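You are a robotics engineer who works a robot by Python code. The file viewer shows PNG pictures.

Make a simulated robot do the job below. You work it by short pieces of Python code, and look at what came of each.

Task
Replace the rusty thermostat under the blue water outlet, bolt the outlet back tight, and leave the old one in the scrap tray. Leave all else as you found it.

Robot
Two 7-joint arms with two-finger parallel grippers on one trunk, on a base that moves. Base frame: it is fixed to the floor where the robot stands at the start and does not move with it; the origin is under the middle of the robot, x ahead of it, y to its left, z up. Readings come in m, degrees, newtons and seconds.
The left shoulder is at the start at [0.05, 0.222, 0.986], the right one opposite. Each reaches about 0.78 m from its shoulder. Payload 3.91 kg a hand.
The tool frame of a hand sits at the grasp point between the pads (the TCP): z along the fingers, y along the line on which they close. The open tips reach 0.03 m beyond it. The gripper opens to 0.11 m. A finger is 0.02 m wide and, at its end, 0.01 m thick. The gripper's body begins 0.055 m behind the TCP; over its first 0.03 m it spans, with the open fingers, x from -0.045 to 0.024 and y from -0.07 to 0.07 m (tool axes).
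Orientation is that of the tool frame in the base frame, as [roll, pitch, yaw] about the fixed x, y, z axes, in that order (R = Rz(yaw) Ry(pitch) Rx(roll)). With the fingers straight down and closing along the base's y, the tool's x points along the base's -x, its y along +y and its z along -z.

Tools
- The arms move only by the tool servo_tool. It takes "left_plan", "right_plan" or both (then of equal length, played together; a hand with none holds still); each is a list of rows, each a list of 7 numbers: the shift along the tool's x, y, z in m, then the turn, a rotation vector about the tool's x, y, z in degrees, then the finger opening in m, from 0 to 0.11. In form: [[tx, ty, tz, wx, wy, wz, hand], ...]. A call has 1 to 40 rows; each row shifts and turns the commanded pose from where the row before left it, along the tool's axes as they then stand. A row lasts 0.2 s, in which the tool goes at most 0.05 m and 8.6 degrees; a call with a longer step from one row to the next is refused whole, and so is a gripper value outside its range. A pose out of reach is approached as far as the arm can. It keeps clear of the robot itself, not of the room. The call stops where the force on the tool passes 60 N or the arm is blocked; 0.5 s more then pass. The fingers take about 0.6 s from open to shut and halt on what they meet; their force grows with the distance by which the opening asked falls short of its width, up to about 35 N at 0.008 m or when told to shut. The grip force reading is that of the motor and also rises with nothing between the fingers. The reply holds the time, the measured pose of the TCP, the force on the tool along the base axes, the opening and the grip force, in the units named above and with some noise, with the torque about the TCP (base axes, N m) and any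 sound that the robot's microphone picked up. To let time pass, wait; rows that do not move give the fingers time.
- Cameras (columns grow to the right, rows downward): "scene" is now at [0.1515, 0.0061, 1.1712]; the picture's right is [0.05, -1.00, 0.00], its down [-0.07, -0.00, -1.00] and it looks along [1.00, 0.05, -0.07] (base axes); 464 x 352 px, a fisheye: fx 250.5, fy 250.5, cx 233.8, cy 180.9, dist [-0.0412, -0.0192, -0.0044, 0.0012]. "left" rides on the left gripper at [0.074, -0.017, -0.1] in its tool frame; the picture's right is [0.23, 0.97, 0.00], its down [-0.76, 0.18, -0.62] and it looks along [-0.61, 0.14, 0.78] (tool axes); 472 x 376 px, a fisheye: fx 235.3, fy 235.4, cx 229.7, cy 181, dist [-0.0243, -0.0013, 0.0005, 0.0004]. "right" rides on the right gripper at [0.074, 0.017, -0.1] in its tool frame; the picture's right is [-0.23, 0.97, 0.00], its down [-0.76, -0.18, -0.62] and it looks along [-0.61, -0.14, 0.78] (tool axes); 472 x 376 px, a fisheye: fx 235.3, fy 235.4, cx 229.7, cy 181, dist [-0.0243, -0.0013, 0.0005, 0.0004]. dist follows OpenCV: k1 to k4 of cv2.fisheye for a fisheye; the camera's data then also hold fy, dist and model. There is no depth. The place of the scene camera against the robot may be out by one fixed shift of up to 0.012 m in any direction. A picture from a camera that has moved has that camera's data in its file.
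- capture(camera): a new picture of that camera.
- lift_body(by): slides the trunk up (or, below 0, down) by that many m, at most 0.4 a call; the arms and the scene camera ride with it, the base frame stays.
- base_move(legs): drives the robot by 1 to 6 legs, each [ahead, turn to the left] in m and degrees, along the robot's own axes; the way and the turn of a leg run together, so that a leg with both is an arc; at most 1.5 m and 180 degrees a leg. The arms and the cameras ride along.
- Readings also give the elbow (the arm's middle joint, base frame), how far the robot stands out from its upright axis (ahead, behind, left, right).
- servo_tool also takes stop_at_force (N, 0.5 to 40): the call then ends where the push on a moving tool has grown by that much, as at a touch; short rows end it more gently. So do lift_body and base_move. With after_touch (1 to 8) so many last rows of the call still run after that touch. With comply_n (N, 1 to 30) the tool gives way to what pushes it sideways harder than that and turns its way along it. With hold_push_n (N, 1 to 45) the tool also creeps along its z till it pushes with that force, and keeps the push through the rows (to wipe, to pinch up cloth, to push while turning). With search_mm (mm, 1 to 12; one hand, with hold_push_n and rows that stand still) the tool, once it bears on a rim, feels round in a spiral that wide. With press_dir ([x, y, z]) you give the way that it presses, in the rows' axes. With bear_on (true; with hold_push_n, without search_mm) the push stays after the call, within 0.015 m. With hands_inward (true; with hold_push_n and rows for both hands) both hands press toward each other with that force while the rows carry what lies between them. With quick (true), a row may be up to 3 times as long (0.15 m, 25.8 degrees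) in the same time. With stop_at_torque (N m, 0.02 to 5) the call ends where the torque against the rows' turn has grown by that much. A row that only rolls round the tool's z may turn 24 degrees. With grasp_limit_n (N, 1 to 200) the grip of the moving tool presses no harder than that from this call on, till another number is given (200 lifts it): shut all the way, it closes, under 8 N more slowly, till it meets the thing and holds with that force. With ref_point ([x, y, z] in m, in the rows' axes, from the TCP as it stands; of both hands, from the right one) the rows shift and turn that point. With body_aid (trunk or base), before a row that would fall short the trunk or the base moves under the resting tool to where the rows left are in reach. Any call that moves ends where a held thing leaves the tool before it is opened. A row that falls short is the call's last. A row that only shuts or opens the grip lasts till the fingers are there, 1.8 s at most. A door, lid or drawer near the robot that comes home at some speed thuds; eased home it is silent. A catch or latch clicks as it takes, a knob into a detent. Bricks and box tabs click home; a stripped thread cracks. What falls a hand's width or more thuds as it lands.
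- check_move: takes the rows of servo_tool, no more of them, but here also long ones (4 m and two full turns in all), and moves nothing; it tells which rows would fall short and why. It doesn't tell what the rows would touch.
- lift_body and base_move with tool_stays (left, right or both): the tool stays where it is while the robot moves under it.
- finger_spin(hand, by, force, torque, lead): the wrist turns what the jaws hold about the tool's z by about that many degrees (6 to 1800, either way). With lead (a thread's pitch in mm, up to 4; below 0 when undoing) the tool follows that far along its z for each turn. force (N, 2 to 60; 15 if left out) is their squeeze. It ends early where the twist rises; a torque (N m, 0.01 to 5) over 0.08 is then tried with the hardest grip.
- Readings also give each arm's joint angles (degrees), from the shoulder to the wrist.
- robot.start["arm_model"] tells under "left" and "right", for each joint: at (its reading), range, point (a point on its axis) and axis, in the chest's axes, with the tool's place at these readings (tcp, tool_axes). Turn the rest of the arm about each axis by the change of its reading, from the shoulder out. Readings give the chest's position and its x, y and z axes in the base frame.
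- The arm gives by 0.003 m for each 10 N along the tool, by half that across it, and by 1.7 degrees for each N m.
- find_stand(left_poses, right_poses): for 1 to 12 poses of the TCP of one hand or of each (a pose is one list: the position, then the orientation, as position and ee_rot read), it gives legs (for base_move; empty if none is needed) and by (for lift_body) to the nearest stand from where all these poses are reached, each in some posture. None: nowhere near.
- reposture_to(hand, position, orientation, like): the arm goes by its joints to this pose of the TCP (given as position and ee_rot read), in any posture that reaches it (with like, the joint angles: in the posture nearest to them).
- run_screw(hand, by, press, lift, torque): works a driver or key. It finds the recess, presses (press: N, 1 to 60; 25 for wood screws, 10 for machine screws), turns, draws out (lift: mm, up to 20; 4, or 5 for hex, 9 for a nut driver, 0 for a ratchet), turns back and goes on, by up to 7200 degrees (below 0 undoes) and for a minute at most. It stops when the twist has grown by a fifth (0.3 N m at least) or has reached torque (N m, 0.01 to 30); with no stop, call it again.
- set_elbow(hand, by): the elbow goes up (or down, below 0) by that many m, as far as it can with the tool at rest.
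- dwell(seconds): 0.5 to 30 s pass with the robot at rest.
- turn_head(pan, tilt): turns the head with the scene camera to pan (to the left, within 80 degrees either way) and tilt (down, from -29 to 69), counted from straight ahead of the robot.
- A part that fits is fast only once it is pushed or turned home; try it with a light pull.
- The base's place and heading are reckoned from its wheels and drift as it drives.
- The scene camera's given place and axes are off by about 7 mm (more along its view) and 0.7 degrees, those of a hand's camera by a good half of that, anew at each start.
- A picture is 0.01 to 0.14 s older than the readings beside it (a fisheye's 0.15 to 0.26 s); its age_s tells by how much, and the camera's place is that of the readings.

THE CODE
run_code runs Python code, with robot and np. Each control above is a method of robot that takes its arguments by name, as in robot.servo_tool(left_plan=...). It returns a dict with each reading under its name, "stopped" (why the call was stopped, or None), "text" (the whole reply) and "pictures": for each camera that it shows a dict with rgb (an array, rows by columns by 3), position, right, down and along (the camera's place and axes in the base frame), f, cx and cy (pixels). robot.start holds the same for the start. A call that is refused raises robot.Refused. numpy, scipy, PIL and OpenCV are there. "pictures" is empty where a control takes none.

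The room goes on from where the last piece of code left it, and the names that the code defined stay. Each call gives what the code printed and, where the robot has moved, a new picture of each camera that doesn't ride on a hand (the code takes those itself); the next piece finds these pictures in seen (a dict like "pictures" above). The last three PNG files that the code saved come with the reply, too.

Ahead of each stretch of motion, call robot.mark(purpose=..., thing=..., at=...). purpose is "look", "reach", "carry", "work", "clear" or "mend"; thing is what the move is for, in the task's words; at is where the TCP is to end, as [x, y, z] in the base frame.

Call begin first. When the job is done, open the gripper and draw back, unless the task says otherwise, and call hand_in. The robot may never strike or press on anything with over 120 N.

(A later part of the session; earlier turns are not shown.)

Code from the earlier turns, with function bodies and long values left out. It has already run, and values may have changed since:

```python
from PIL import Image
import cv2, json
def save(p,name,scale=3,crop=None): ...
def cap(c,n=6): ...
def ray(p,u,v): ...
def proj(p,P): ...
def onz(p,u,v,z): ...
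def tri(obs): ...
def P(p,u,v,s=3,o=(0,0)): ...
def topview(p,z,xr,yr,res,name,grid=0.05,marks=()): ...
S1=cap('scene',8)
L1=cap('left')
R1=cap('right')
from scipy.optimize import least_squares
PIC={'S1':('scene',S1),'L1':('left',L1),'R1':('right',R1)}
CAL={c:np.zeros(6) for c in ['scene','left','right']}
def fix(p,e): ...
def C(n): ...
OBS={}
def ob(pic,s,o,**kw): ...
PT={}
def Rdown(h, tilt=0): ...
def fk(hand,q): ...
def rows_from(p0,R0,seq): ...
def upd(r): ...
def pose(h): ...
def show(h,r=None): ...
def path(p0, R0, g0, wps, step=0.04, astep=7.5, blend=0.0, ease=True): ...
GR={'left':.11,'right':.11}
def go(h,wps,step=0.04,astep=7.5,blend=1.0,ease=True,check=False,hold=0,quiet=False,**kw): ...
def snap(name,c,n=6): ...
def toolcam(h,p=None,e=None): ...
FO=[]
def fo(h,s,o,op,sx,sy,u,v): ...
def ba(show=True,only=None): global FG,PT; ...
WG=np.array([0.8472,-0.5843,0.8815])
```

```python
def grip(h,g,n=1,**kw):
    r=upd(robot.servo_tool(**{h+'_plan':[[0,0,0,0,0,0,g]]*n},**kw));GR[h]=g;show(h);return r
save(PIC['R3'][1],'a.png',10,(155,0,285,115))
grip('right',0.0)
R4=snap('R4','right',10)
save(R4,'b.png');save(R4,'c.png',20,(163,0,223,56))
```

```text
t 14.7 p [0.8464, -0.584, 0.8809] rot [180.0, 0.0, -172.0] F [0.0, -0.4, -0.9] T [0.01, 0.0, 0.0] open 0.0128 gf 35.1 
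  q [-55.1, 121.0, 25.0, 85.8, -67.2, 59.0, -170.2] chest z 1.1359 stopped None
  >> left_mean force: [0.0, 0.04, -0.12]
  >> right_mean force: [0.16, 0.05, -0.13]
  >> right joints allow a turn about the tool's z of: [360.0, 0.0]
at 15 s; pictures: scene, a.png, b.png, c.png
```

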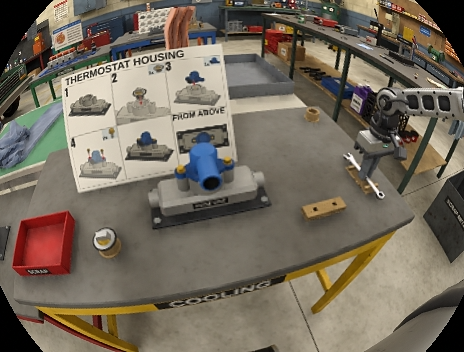

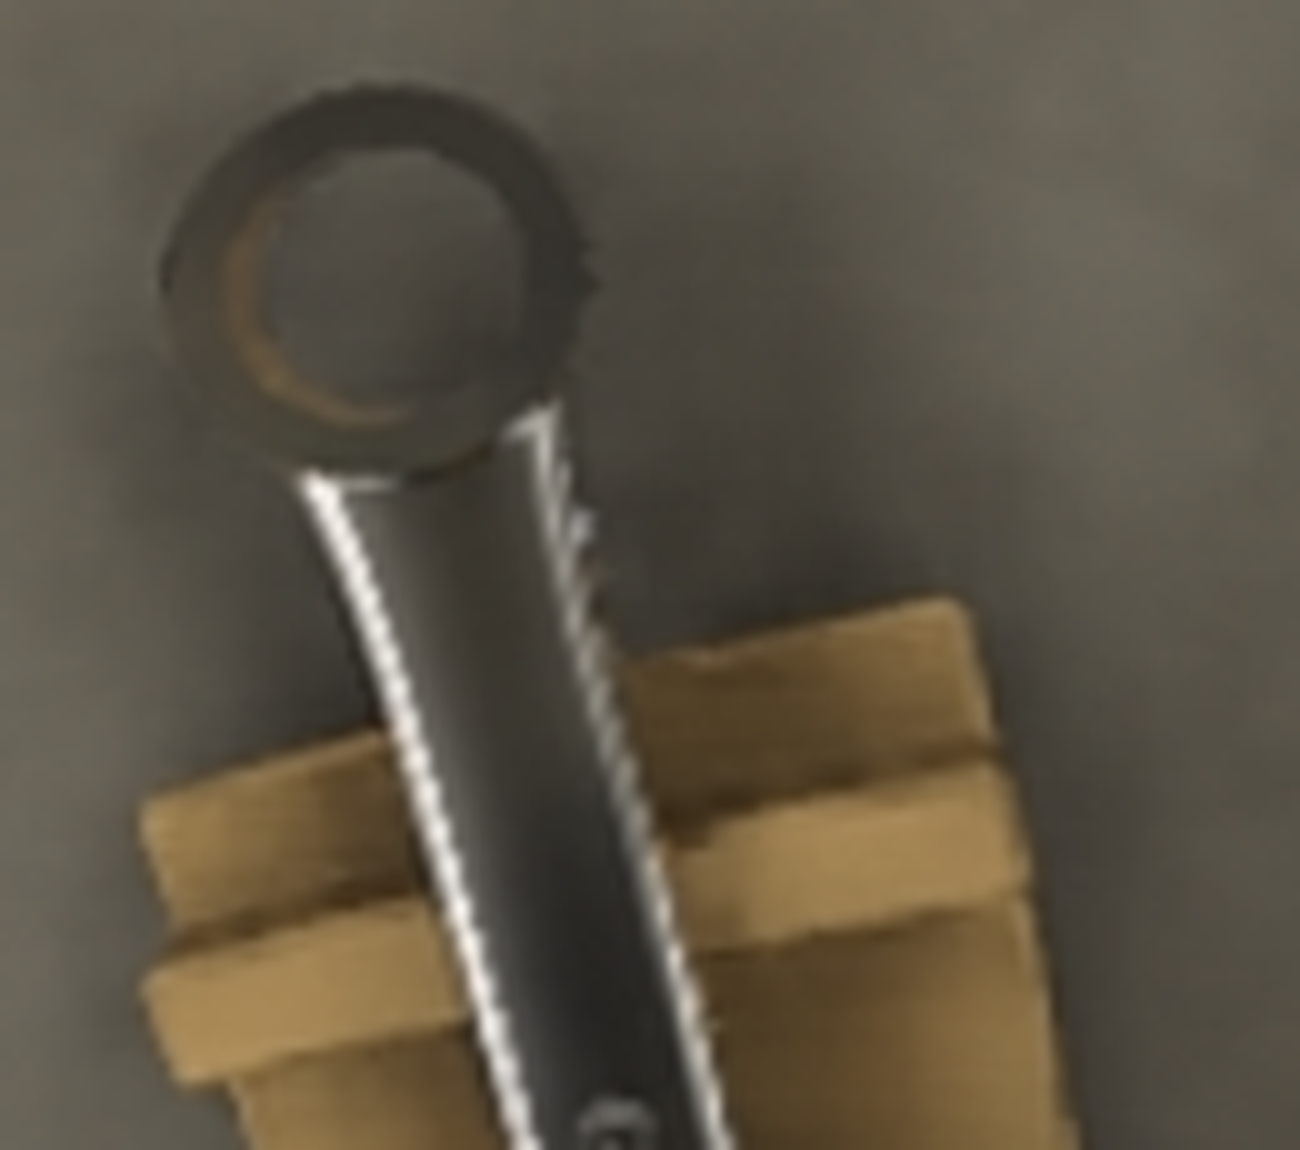

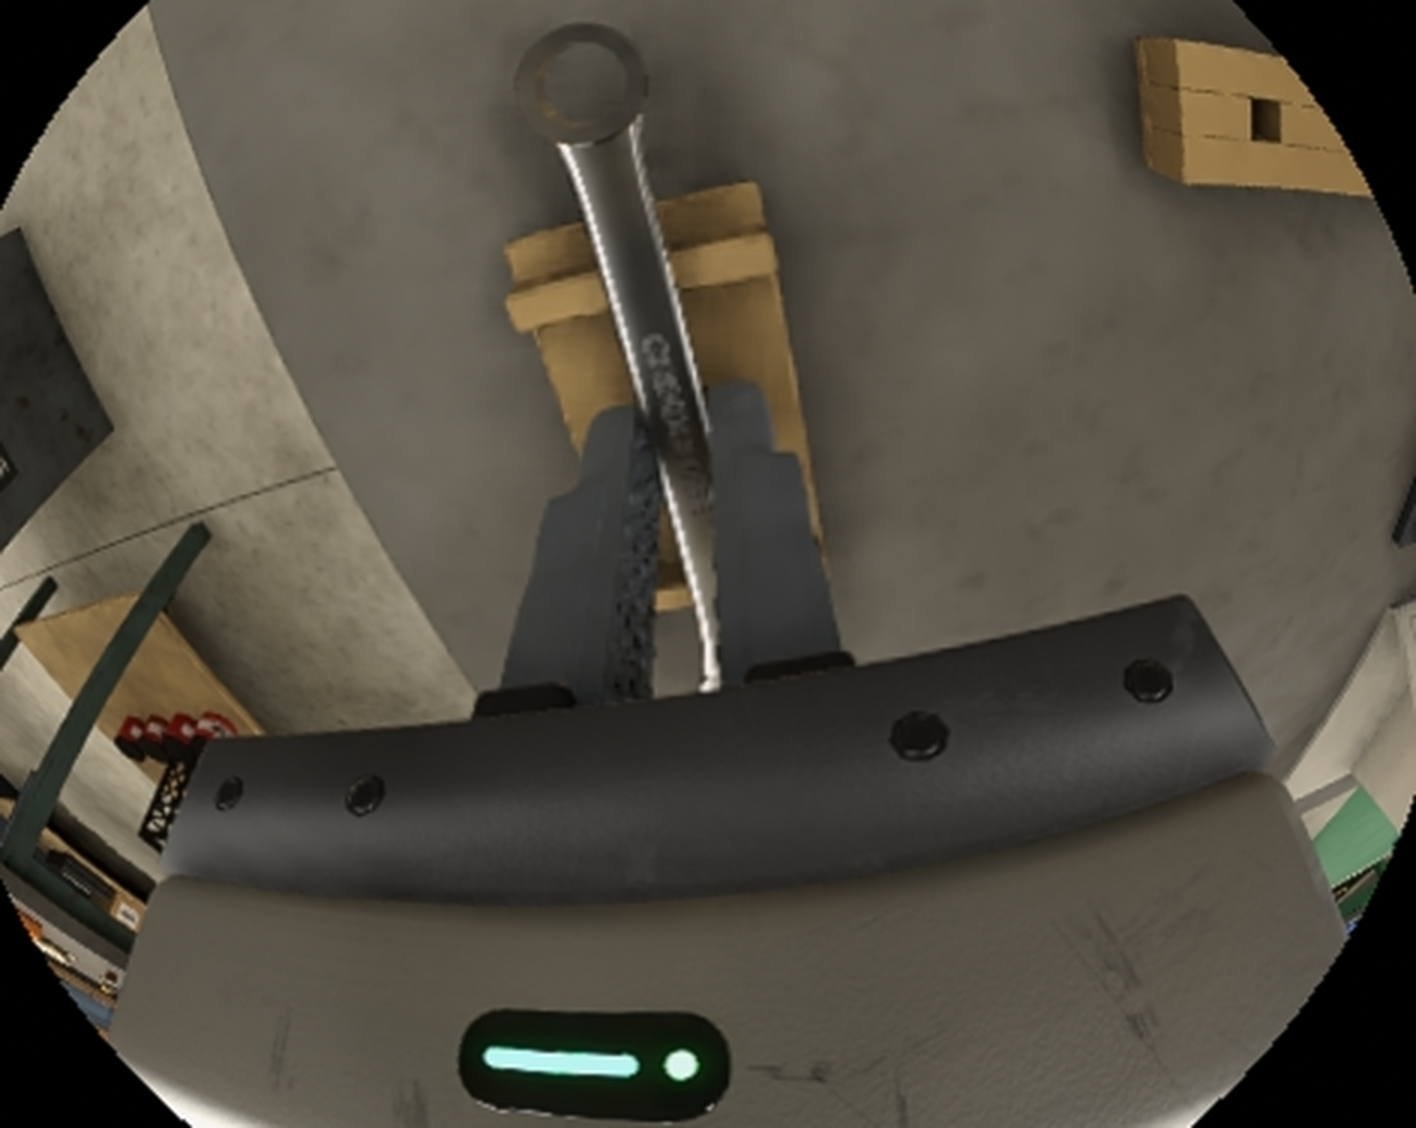

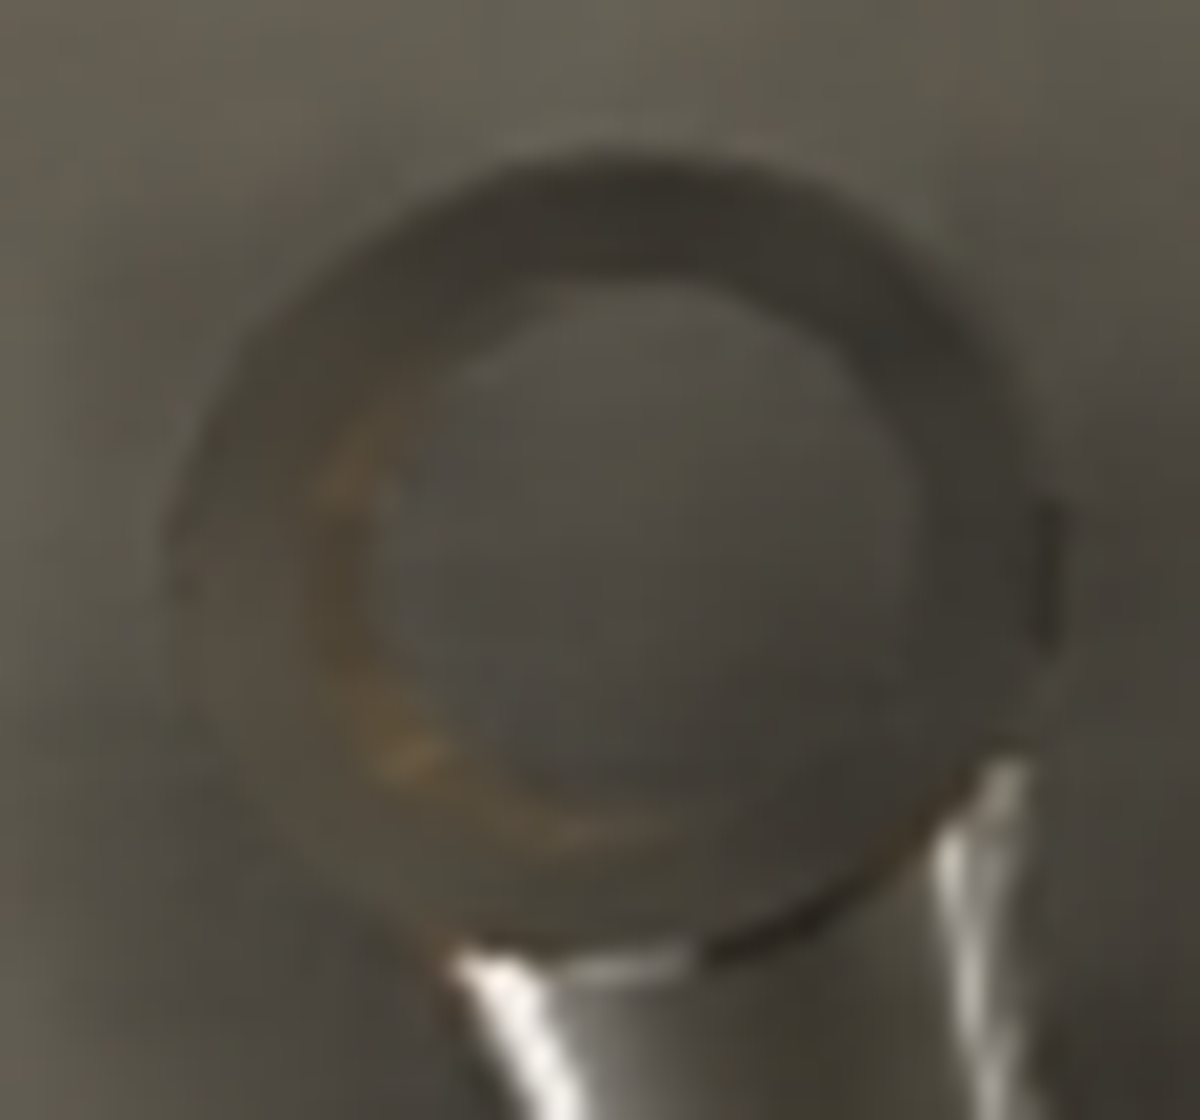

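```python
S2=snap('S2','scene',8)
g=lambda p,c:cv2.cvtColor(p['rgb'][c[1]:c[3],c[0]:c[2]],cv2.COLOR_RGB2GRAY).astype(np.float32)
print(cv2.phaseCorrelate(g(S1,(60,40,280,260)),g(S2,(60,40,280,260))),S1['along'],S2['along'],S1['position'],S2['position'])
save(R4,'a.png',10,(155,0,285,115))
save(R4,'b.png',12,(170,110,280,215))
save(R4,'c.png',12,(365,0,472,80))
```

```text
((0.3061171214396978, 0.17459520797686423), 0.9552534749348959) [ 0.702  -0.0924 -0.7061] [ 0.702  -0.0924 -0.7062] [ 0.4838 -0.2065  1.244 ] [ 0.4838 -0.2065  1.244 ]
at 15 s; pictures: a.png, b.png, c.png
```

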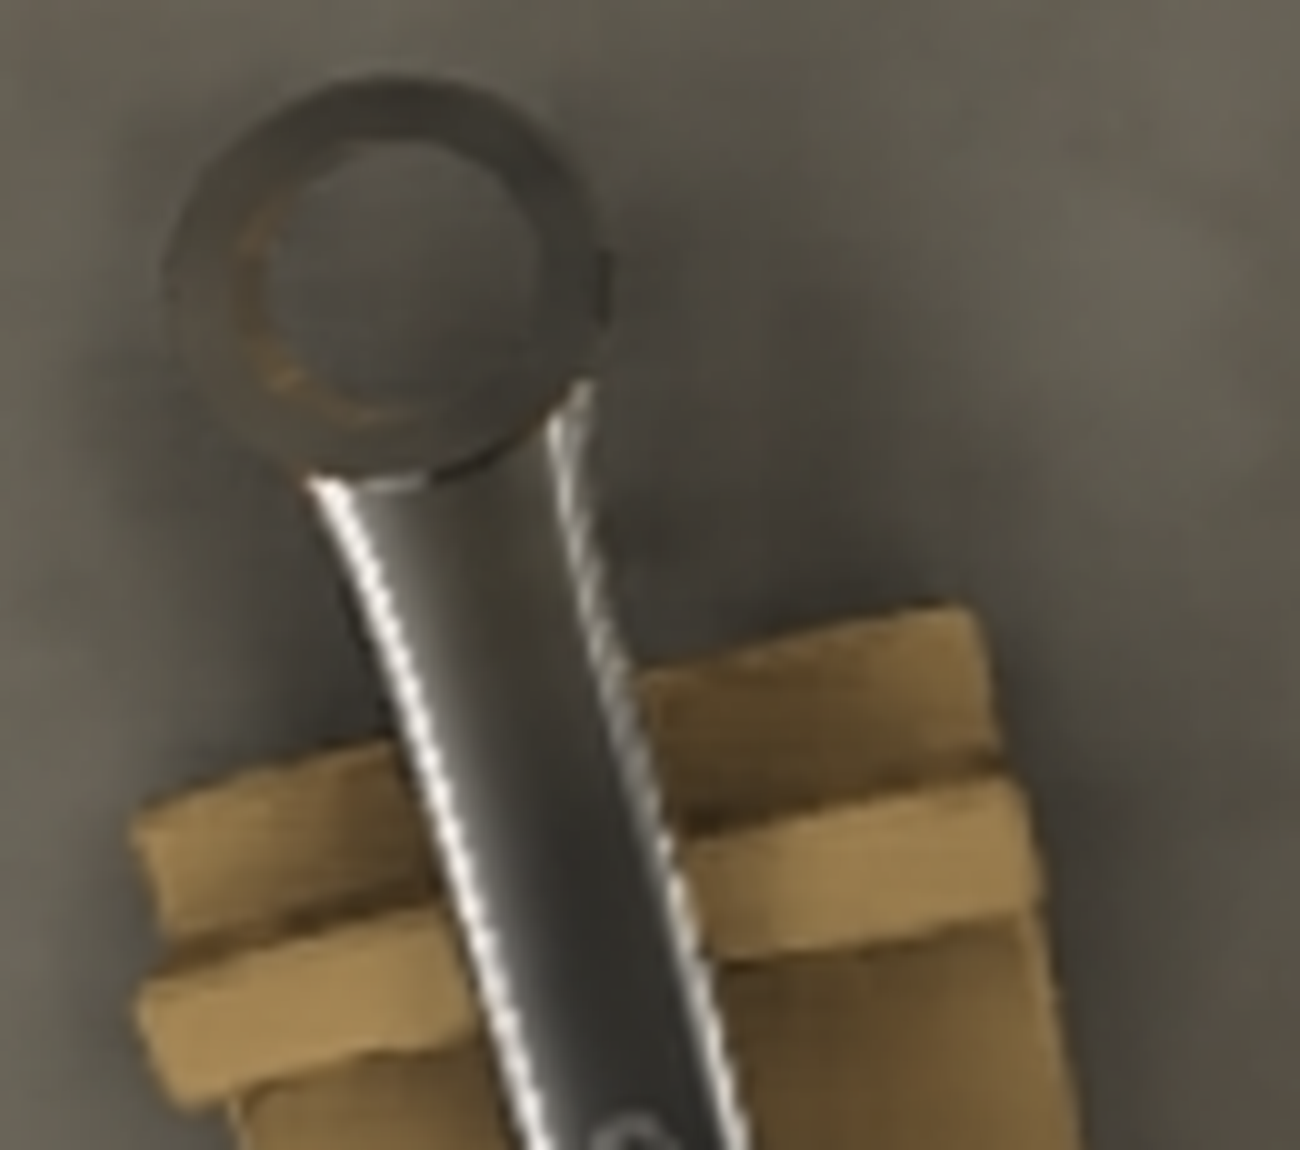

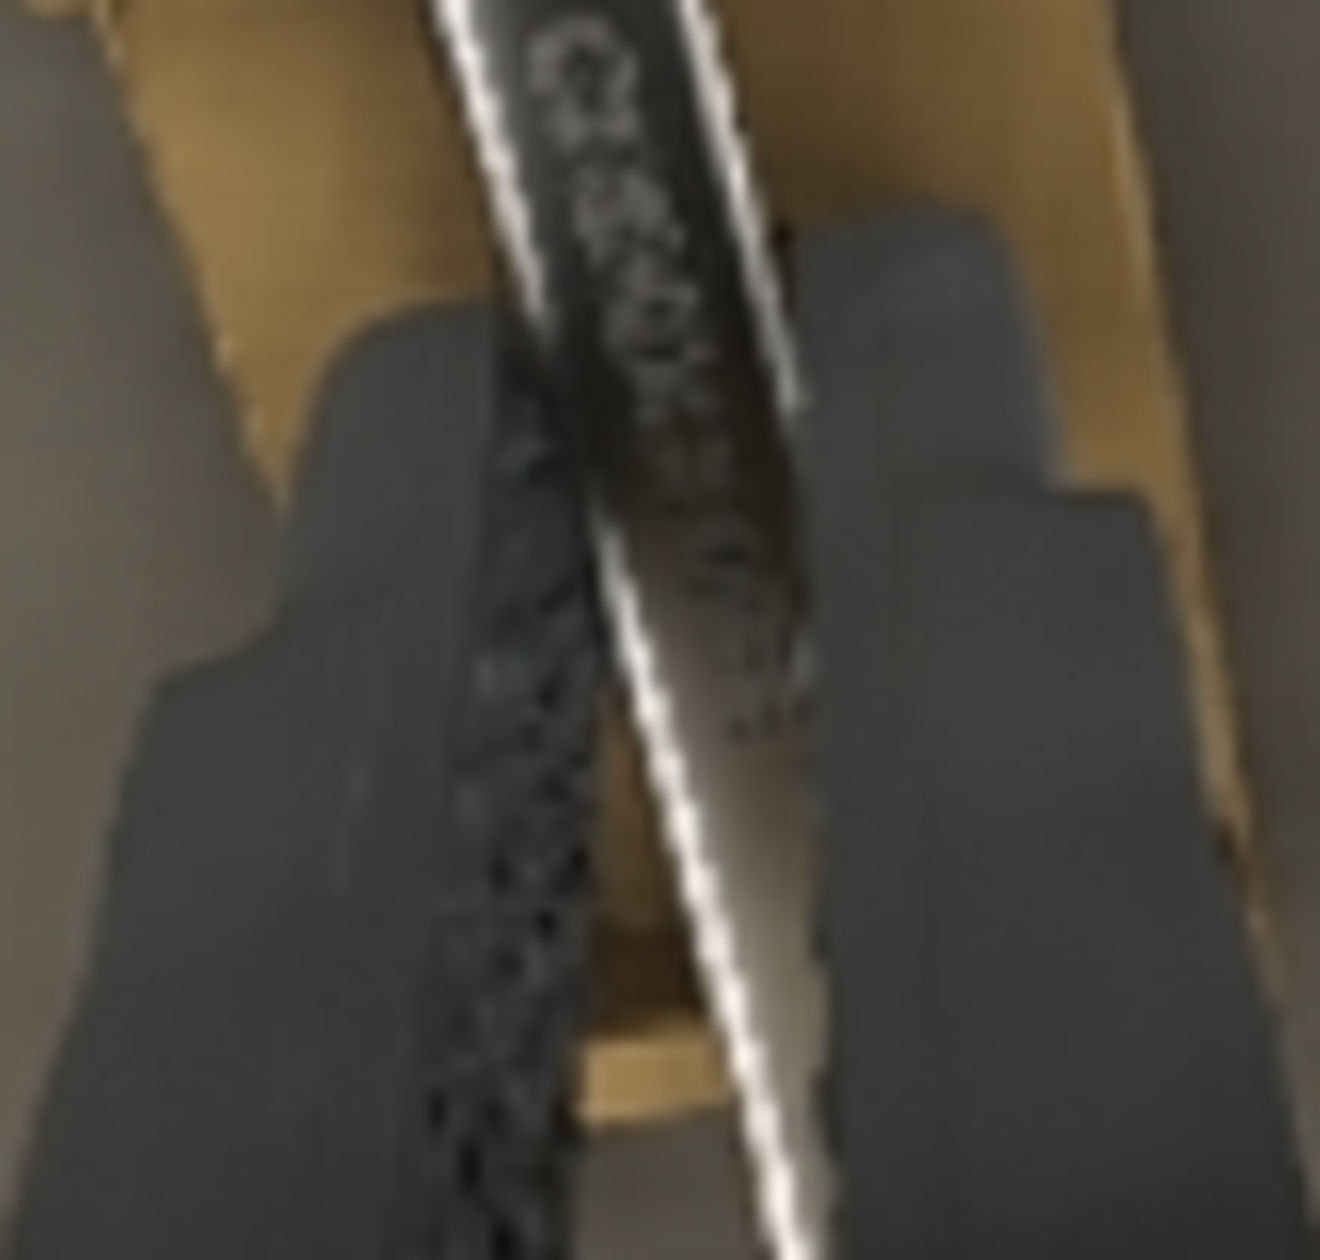

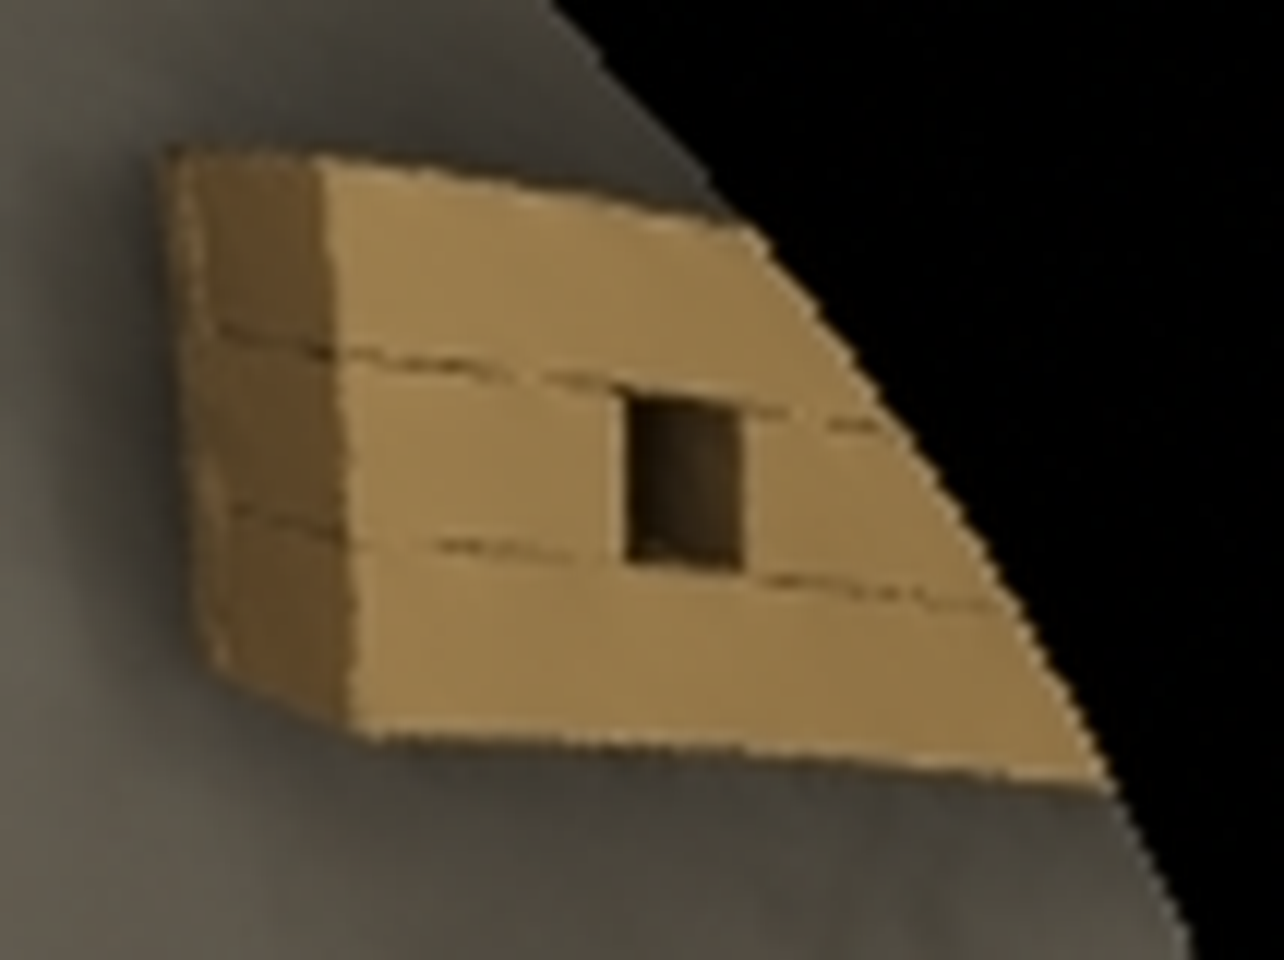

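```python
import inspect
for k in OBS:
    if 'R2' in OBS[k]: OBS[k].pop('R2')
FO[:]=[f for f in FO if abs(f[1]-.0349)>1e-6]
fo('right',12,(170,110),.0128,1,-1,503,298);fo('right',12,(170,110),.0128,1,1,790,235)
ob('R4',10,(155,0),ring=(384,279),r1R=(158,1052),r1L=(1030,838),f1L=(976,603),f1R=(128,821))
ob('R4',12,(365,0),hR=(685,479),kBR=(360,741),kFR=(318,155))
ba()
def intool(h,u,v,z,s=1,o=None):
    if o is not None: u=o[0]+u/s-.5;v=o[1]+v/s-.5
    return onz(toolcam(h),u,v,z)
print(intool('right',608,558,0.881-PT['ring'][2],20,(163,0)))
```

```text
scene [-3.7362  2.5989 -4.933 ] [-0.1691 -0.0636 -0.381 ] sd [2.  3.1 1.4] [0.37 0.21 0.17]
left [ 4.8194  5.0464 -1.0882] [0.2594 0.3265 0.3943] sd [0.5 0.6 0.8] [0.17 0.17 0.09]
right [ 1.5186 -0.603   5.8873] [-0.3252 -0.0715  0.1572] sd [0.3 0.4 0.8] [0.11 0.11 0.1 ]
finger [0.0097 0.03   0.0008] [[-0.2, 0.3], [-0.1, 0.7], [-0.0, -0.2], [-0.3, -0.2], [-0.0, 0.2], [0.1, -0.3], [-0.1, 0.1], [0.0, 0.1], [0.5, -0.3], [0.1, -0.1]]
bL [ 0.827  -0.1472  0.9417] [1.  0.8 1.5] {'S1': (-0.2, -0.1), 'R1': (-0.1, 0.1), 'L1': (0.0, -0.2)}
bR [ 0.8397 -0.2366  0.9414] [1.  0.8 1.4] {'S1': (0.0, 0.2), 'R1': (0.2, 0.5), 'L1': (-0.0, -0.4)}
pFL [ 0.7759 -0.0866  0.8528] [1.2 1.  1.9] {'S1': (0.1, -0.0), 'R1': (0.2, 0.0), 'L1': (0.1, 0.0)}
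pFR [ 0.8074 -0.3089  0.8525] [1.  0.8 1.8] {'S1': (0.1, 0.1), 'R1': (0.3, 0.1), 'L1': (-0.0, 0.1)}
top [ 0.8337 -0.1919  0.9718] [0.9 0.8 1.3] {'S1': (-0.4, 0.1), 'R1': (-0.0, 0.3), 'L1': (-0.2, -0.3)}
th [0.7238 0.0136 0.8893] [1.2 1.1 2. ] {'R1': (-0.2, 0.2), 'L1': (0.3, -0.3), 'S1': (0.0, -0.2)}
hL [ 0.7633 -0.4085  0.8546] [0.9 0.8 1.8] {'S1': (0.2, 0.1), 'R1': (0.3, 0.1), 'L1': (0.0, 0.0)}
hR [ 0.7704 -0.4582  0.8542] [0.6 0.7 1.1] {'S1': (0.2, 0.1), 'R1': (0.3, 0.2), 'L1': (0.1, 0.1), 'R4': (-0.1, -0.0)}
ring [ 0.7731 -0.593   0.8592] [0.5 0.5 2. ] {'S1': (-0.2, 0.0), 'R1': (0.1, 0.5), 'R4': (-0.3, -0.0)}
jawL [ 0.9308 -0.5643  0.8506] [1.9 1.3 3.1] {'S1': (-0.0, -0.0), 'R1': (0.1, -0.0)}
jawR [ 0.9384 -0.58    0.8528] [2.  1.4 3.2] {'S1': (0.1, 0.0), 'R1': (0.2, 0.0)}
kFR [ 0.7592 -0.4853  0.8544] [0.5 0.7 1.2] {'S1': (0.2, 0.2), 'R1': (0.3, 0.2), 'R4': (-0.1, 0.0)}
kBR [ 0.7891 -0.4809  0.8547] [0.5 0.7 1.2] {'S1': (-0.0, -0.2), 'R1': (0.2, -0.1), 'R4': (-0.2, 0.0)}
kBL [ 0.7746 -0.3821  0.8547] [1.  0.8 1.9] {'S1': (0.1, 0.1), 'R1': (0.2, 0.1)}
kFL [ 0.7442 -0.386   0.8547] [0.9 0.8 1.9] {'S1': (-0.0, 0.0), 'R1': (0.2, 0.1)}
r1R [ 0.8144 -0.6132  0.8512] [1.  0.9 2.7] {'R1': (0.2, -0.1), 'S1': (0.2, 0.2), 'R4': (-0.2, 0.2)}
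r1L [ 0.8072 -0.5643  0.8513] [0.7 0.4 1.9] {'R1': (0.5, -0.0), 'S1': (0.2, -0.1), 'R4': (-0.3, 0.1)}
r2R [ 0.8899 -0.6025  0.8507] [1.7 1.4 3. ] {'R1': (-0.0, -0.1), 'S1': (-0.2, -0.1)}
r2L [ 0.8849 -0.5526  0.8484] [1.6 1.2 2.8] {'R1': (-0.1, -0.1), 'S1': (-0.3, -0.1)}
f1L [ 0.7955 -0.5656  0.842 ] [0.6 0.4 1.9] {'R1': (0.1, -0.6), 'S1': (-0.3, -0.3), 'R4': (-0.3, 0.1)}
f1R [ 0.7995 -0.6107  0.8562] [ 3.2  4.2 14.1] {'R1': (0.2, -0.2), 'R4': (-0.3, 0.2)}
[0.0728 0.0009 0.0218]
at 15 s; pictures: none, as the robot has not moved
```

```python
WG=np.array([0.8504,-0.5832,0.8745])
robot.mark(purpose='mend',thing='the wrench',at=list(WG))
grip('right',0.022)
go('right',[(WG,Rdown(187.9),.022)],step=0.005,stop_at_force=4)
grip('right',0.0,2)
R5=snap('R5','right',10)
save(R5,'b.png');save(R5,'c.png',10,(155,0,285,115))
```

```text
t 15.3 p [0.8464, -0.584, 0.8809] rot [180.0, 0.0, -172.0] F [0.2, 0.4, -0.6] T [0.0, 0.0, 0.06] open 0.0217 gf 0.0 
  q [-55.1, 120.9, 25.0, 85.8, -67.2, 59.0, -170.2] chest z 1.1359 stopped None
  >> left_mean force: [0.05, 0.3, 0.06]
  >> right_mean force: [-0.44, -0.14, -0.2]
  >> right joints allow a turn about the tool's z of: [360.0, 0.0]
t 16.4 p [0.8503, -0.5824, 0.8743] rot [180.0, 0.0, -172.0] F [-1.1, 0.8, 1.3] T [-0.01, 0.09, -0.01] open 0.0217 gf 0.0 
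  q [-57.3, 121.9, 25.6, 84.3, -66.4, 58.0, -170.7] chest z 1.1359 stopped None
  >> right joints allow a turn about the tool's z of: [360.0, 0.0]
t 17.2 p [0.8505, -0.5824, 0.8743] rot [180.0, 0.0, -172.0] F [-0.6, -0.1, -0.2] T [-0.02, -0.01, -0.01] open 0.0123 gf 35.0 
  q [-57.3, 122.0, 25.6, 84.3, -66.4, 58.0, -170.7] chest z 1.1359 stopped None
  >> left_mean force: [0.13, -0.28, -0.17]
  >> right_mean force: [0.13, 0.21, 0.46]
  >> right joints allow a turn about the tool's z of: [360.0, 0.0]
at 17 s; pictures: scene, b.png, c.png
```

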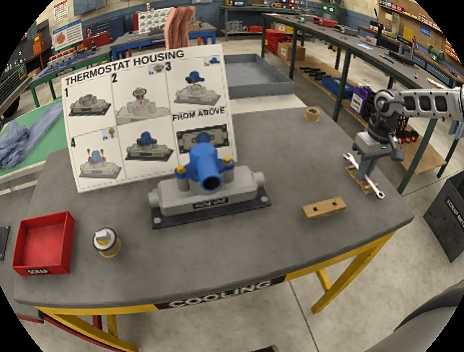

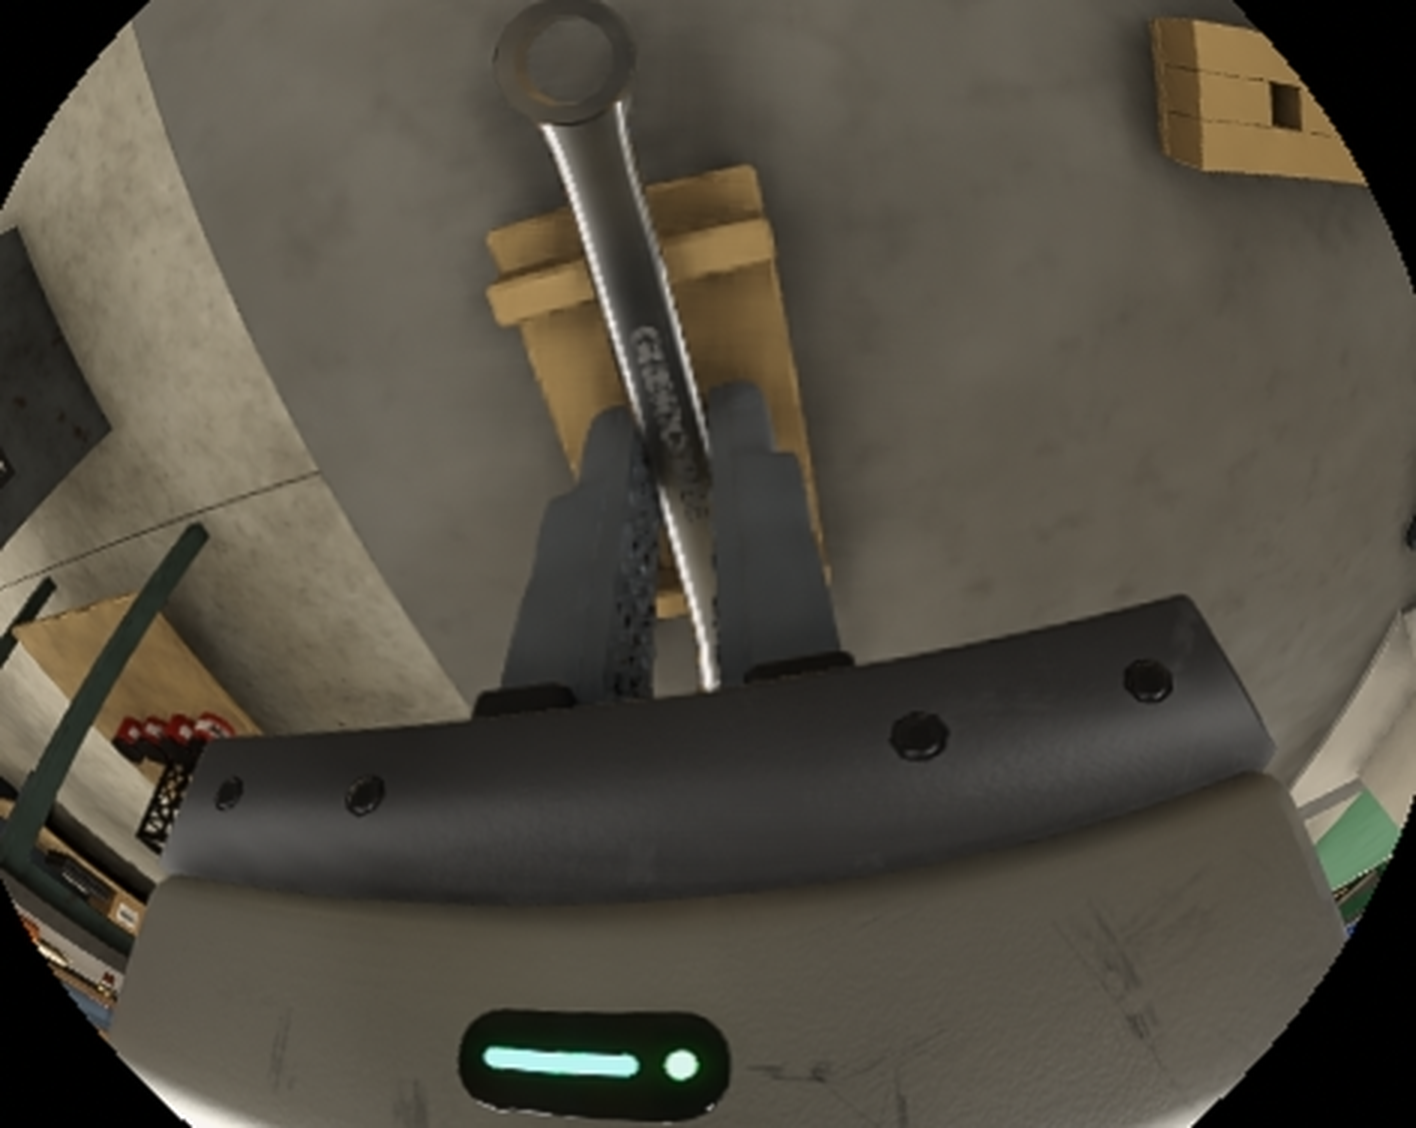

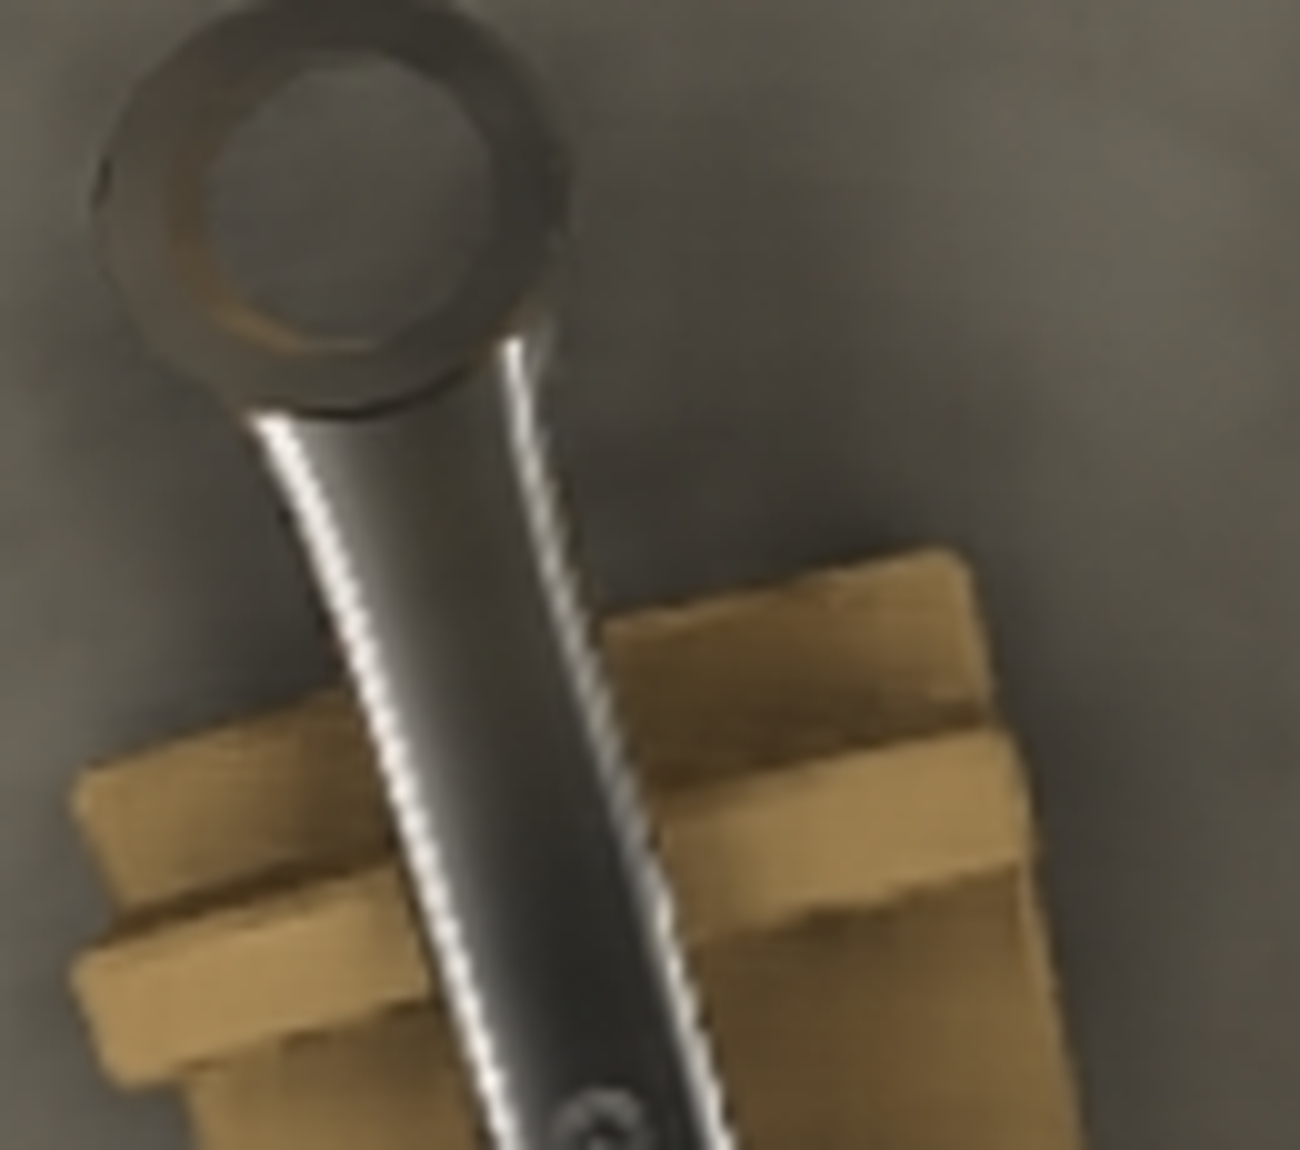

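```python
WGm=pose('right')[0].copy()
RING=intool('right',328,202,0.0151,10,(155,0));print(RING)
def ringpose(b,h,dz):  # ring top at b + dz
    R=Rdown(h); return (np.array(b)+[0,0,dz]-R.apply(RING),R)
tp=ringpose(PT['bR'],72,0.022)
robot.mark(purpose='carry',thing='the wrench, to the right bolt of the outlet',at=list(ringpose(PT['bR'],72,0.002)[0]))
w=[(WGm+[0,0,0.04],Rdown(187.5)),([0.835,-0.50,0.975],Rdown(145)),tp]
go('right',w,check=True)
go('right',w,hold=2,astep=8.3)
R6=snap('R6','right',10)
save(R6,'b.png');save(R6,'c.png',16,(150,0,230,60))
```

```text
[0.0771 0.0005 0.0151]
19 every row is in reach
t 21.1 p [0.8159, -0.3099, 0.9798] rot [179.9, -0.2, 71.8] F [-0.1, 0.5, -0.4] T [0.01, -0.03, 0.01] open 0.0123 gf 34.2 
  q [-55.2, 146.7, 49.4, 101.2, -63.7, 67.3, -12.1] chest z 1.1355 stopped None
  >> left_mean force: [0.1, -0.36, 0.07]
  >> right_mean force: [-0.26, 0.08, -0.62]
  >> right joints allow a turn about the tool's z of: [180.0, -160.0]
at 21 s; pictures: scene, b.png, c.png
```

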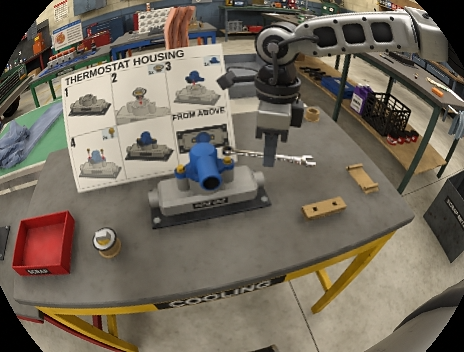

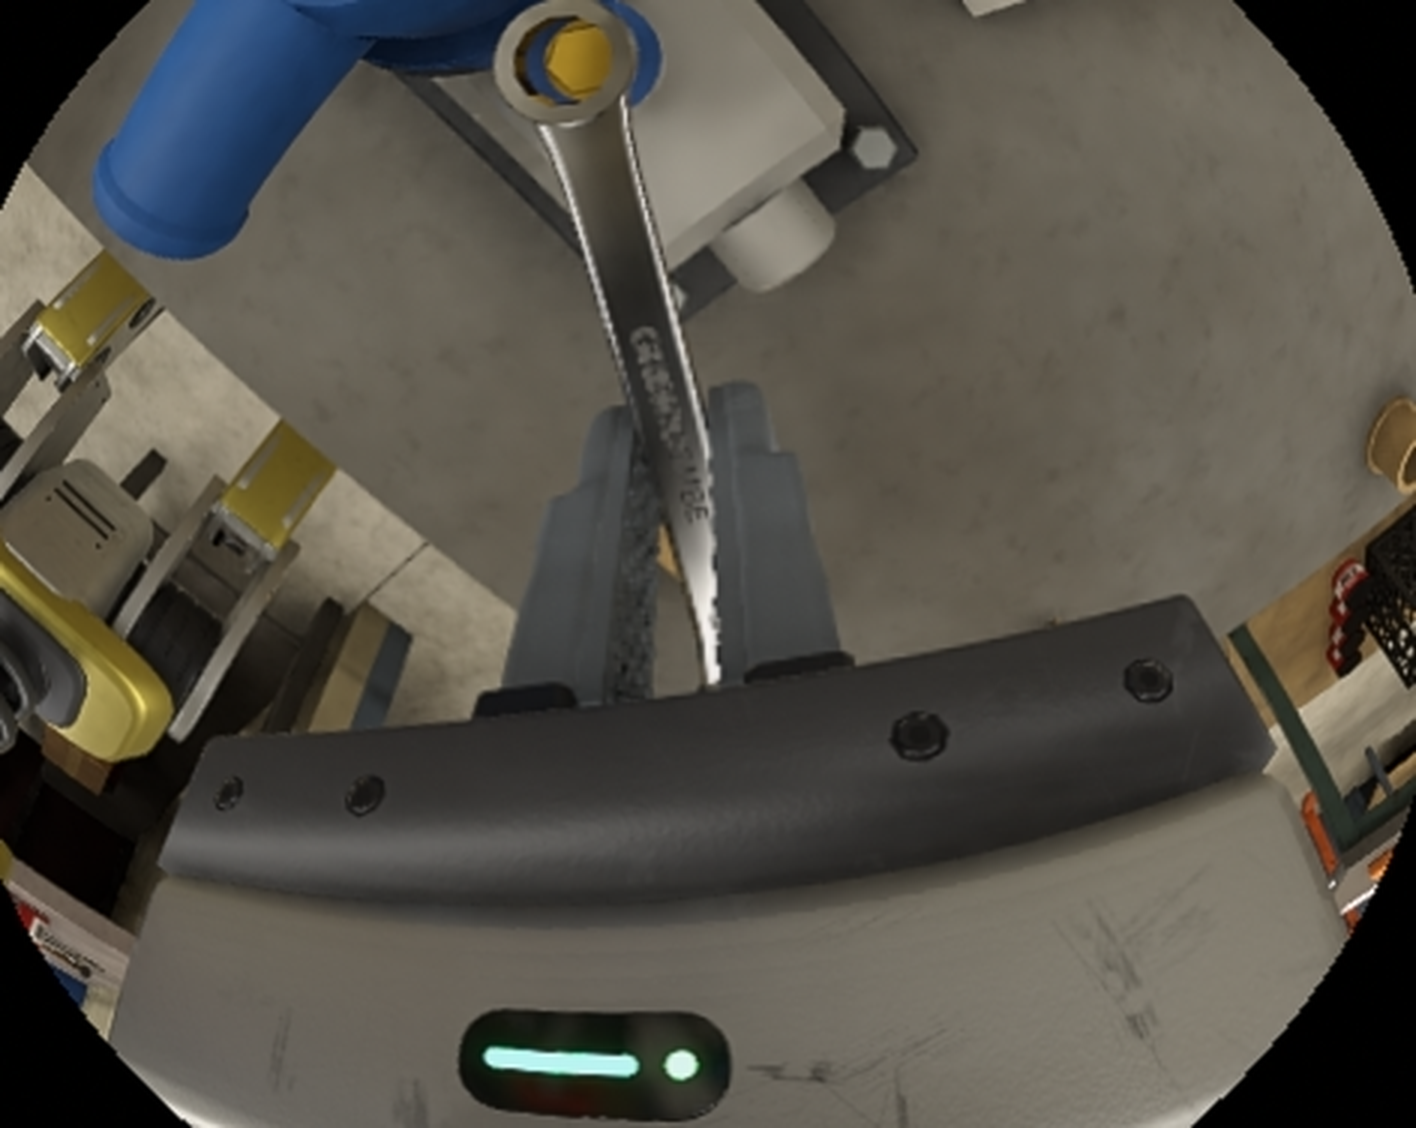

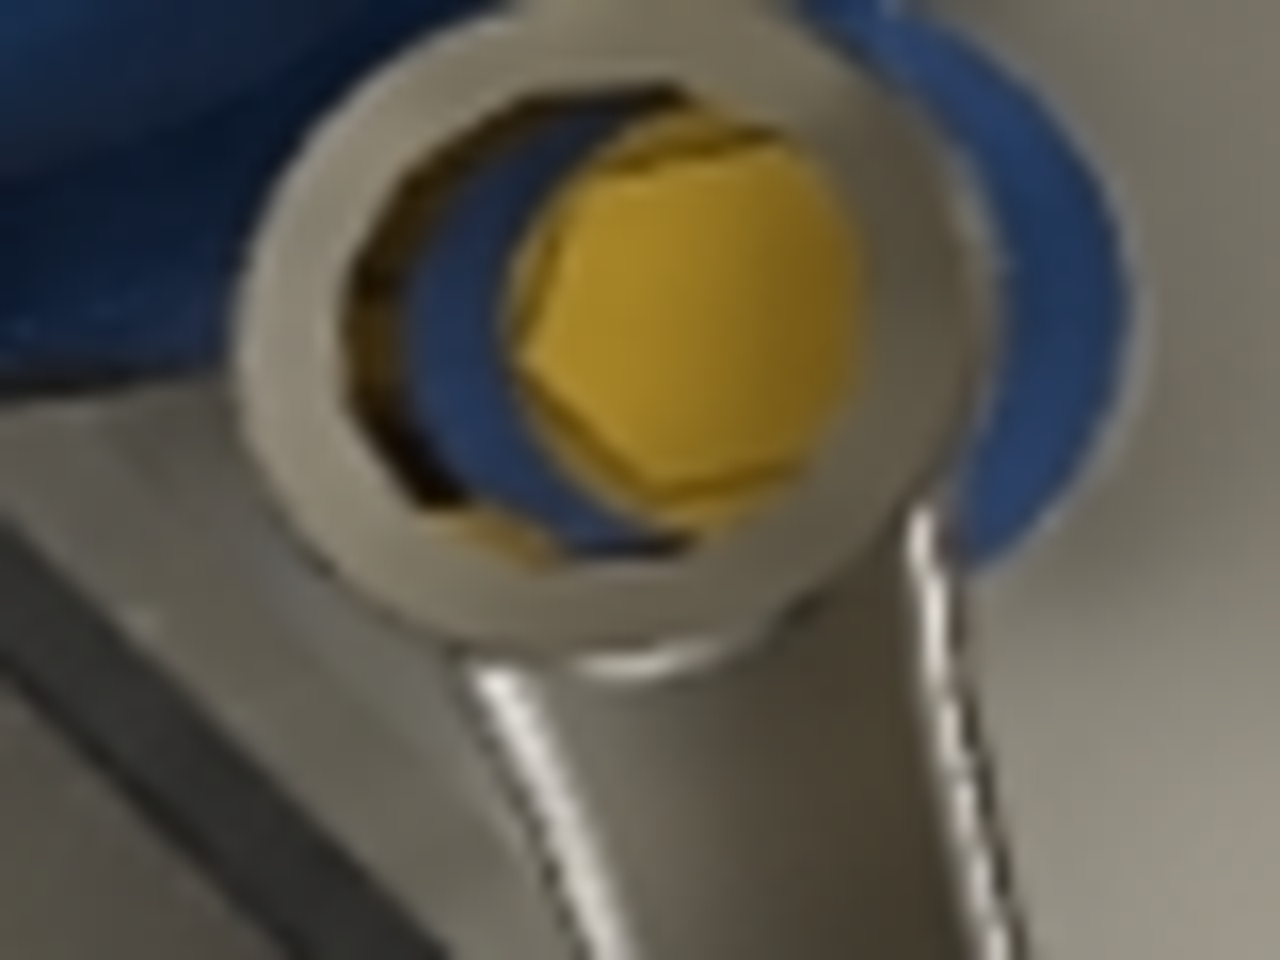

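```python
ob('R6',16,(150,0),bR=(702,319))
ob('R6',3,(0,0),pBR=(873.5,147))
ba(only=['bL','bR','pBR','top','hR','hL'])
S3=snap('S3','scene',8);L3=snap('L3','left',8)
p,R=pose('right')
b=R.inv().apply(PT['bR']-p);print('bolt in tool',b, intool('right',702,319,b[2],16,(150,0)))
c=intool('right',702,319,b[2],16,(150,0))
for uv in [(518,355),(648,497),(580,180),(760,140)]:
    d=intool('right',*uv,b[2],16,(150,0))-c;print(np.hypot(*d[:2]),np.degrees(np.arctan2(d[1],d[0])))
c=intool('right',604,326,.0151,16,(150,0));print('ring',c)
for uv in [(340,400),(420,510),(540,572),(690,560),(350,270),(410,165),(530,92),(670,82)]:
    d=intool('right',*uv,.0151,16,(150,0))-c;print(np.hypot(*d[:2]),np.degrees(np.arctan2(d[1],d[0])))
def mark(n,pts,scale,crop,name):
    p=C(n);im=p['rgb'][crop[1]:crop[3],crop[0]:crop[2]]
    im=np.array(Image.fromarray(np.ascontiguousarray(im)).resize((im.shape[1]*scale,im.shape[0]*scale),Image.LANCZOS))
    for X in pts:
        uv=(proj(p,X)+.5-np.array(crop[:2]))*scale
        cv2.circle(im,(int(uv[0]),int(uv[1])),2,(255,0,0),-1)
    Image.fromarray(im).save(name)
def circ(c,r,n=24): return [np.array(c)+r*np.array([np.cos(a),np.sin(a),0]) for a in np.linspace(0,2*np.pi,n,endpoint=False)]
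rc=p+R.apply(c)
mark('S3',circ(rc,.011)+circ(rc-[0,0,.008],.011)+circ(PT['bR'],.007,12)+circ(PT['bR']-[0,0,.008],.008,12),20,(205,135,265,180),'a.png')
```

```text
scene [-3.531   2.6015 -5.2396] [-0.1696 -0.0864 -0.3813] sd [1.9 3.1 1.3] [0.37 0.2  0.17]
left [ 4.7898  5.1808 -1.2259] [0.3026 0.3382 0.3976] sd [0.5 0.5 0.7] [0.16 0.16 0.09]
right [ 1.5031 -0.5421  5.6782] [-0.3103 -0.0563  0.1435] sd [0.3 0.4 0.7] [0.1 0.1 0.1]
finger [0.0097 0.03   0.0008] [[-0.2, 0.3], [-0.1, 0.7], [-0.1, -0.2], [-0.4, -0.2], [-0.0, 0.2], [0.1, -0.3], [-0.1, 0.1], [0.0, 0.1], [0.4, -0.3], [0.1, -0.1]]
bL [ 0.8266 -0.1473  0.942 ] [0.8 0.7 1.4] {'S1': (-0.2, -0.1), 'R1': (-0.1, 0.1), 'L1': (0.0, -0.2)}
bR [ 0.8389 -0.2365  0.9421] [0.4 0.4 1.1] {'S1': (0.0, 0.2), 'R1': (0.3, 0.4), 'L1': (-0.1, -0.5), 'R6': (0.2, -0.1)}
top [ 0.8334 -0.1919  0.9722] [0.8 0.7 1.3] {'S1': (-0.4, 0.1), 'R1': (-0.0, 0.3), 'L1': (-0.2, -0.3)}
pBR [ 0.8909 -0.297   0.8509] [0.6 0.5 2.1] {'R1': (0.1, 0.1), 'R6': (0.1, -0.0)}
hL [ 0.763  -0.4084  0.855 ] [0.8 0.7 1.6] {'S1': (0.2, 0.1), 'R1': (0.3, 0.1), 'L1': (0.0, 0.0)}
hR [ 0.7702 -0.4582  0.8544] [0.5 0.6 0.9] {'S1': (0.2, 0.1), 'R1': (0.3, 0.2), 'L1': (0.1, 0.1), 'R4': (-0.0, -0.1)}
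bolt in tool [ 0.0768 -0.0012  0.0379] [0.0777 0.     0.0379]
0.006334787537155235 -83.74144333307324
0.006735257070510328 -149.10289874993737
0.006800761535137476 -22.388402155468093
0.006820618007247171 31.20436734217337
ring [0.0772 0.0004 0.0151]
0.00776147296325389 -87.69196707127551
0.00749884841797102 -119.87410011422936
0.007662854819278915 -150.7661432819534
0.0076631319861437995 176.74631228318114
0.007578482761876414 -57.36690001985218
0.007690797590679386 -30.404362596767953
0.007669789455992289 -0.7428600380414345
0.007640781555035754 28.793174237984307
at 21 s; pictures: a.png
```

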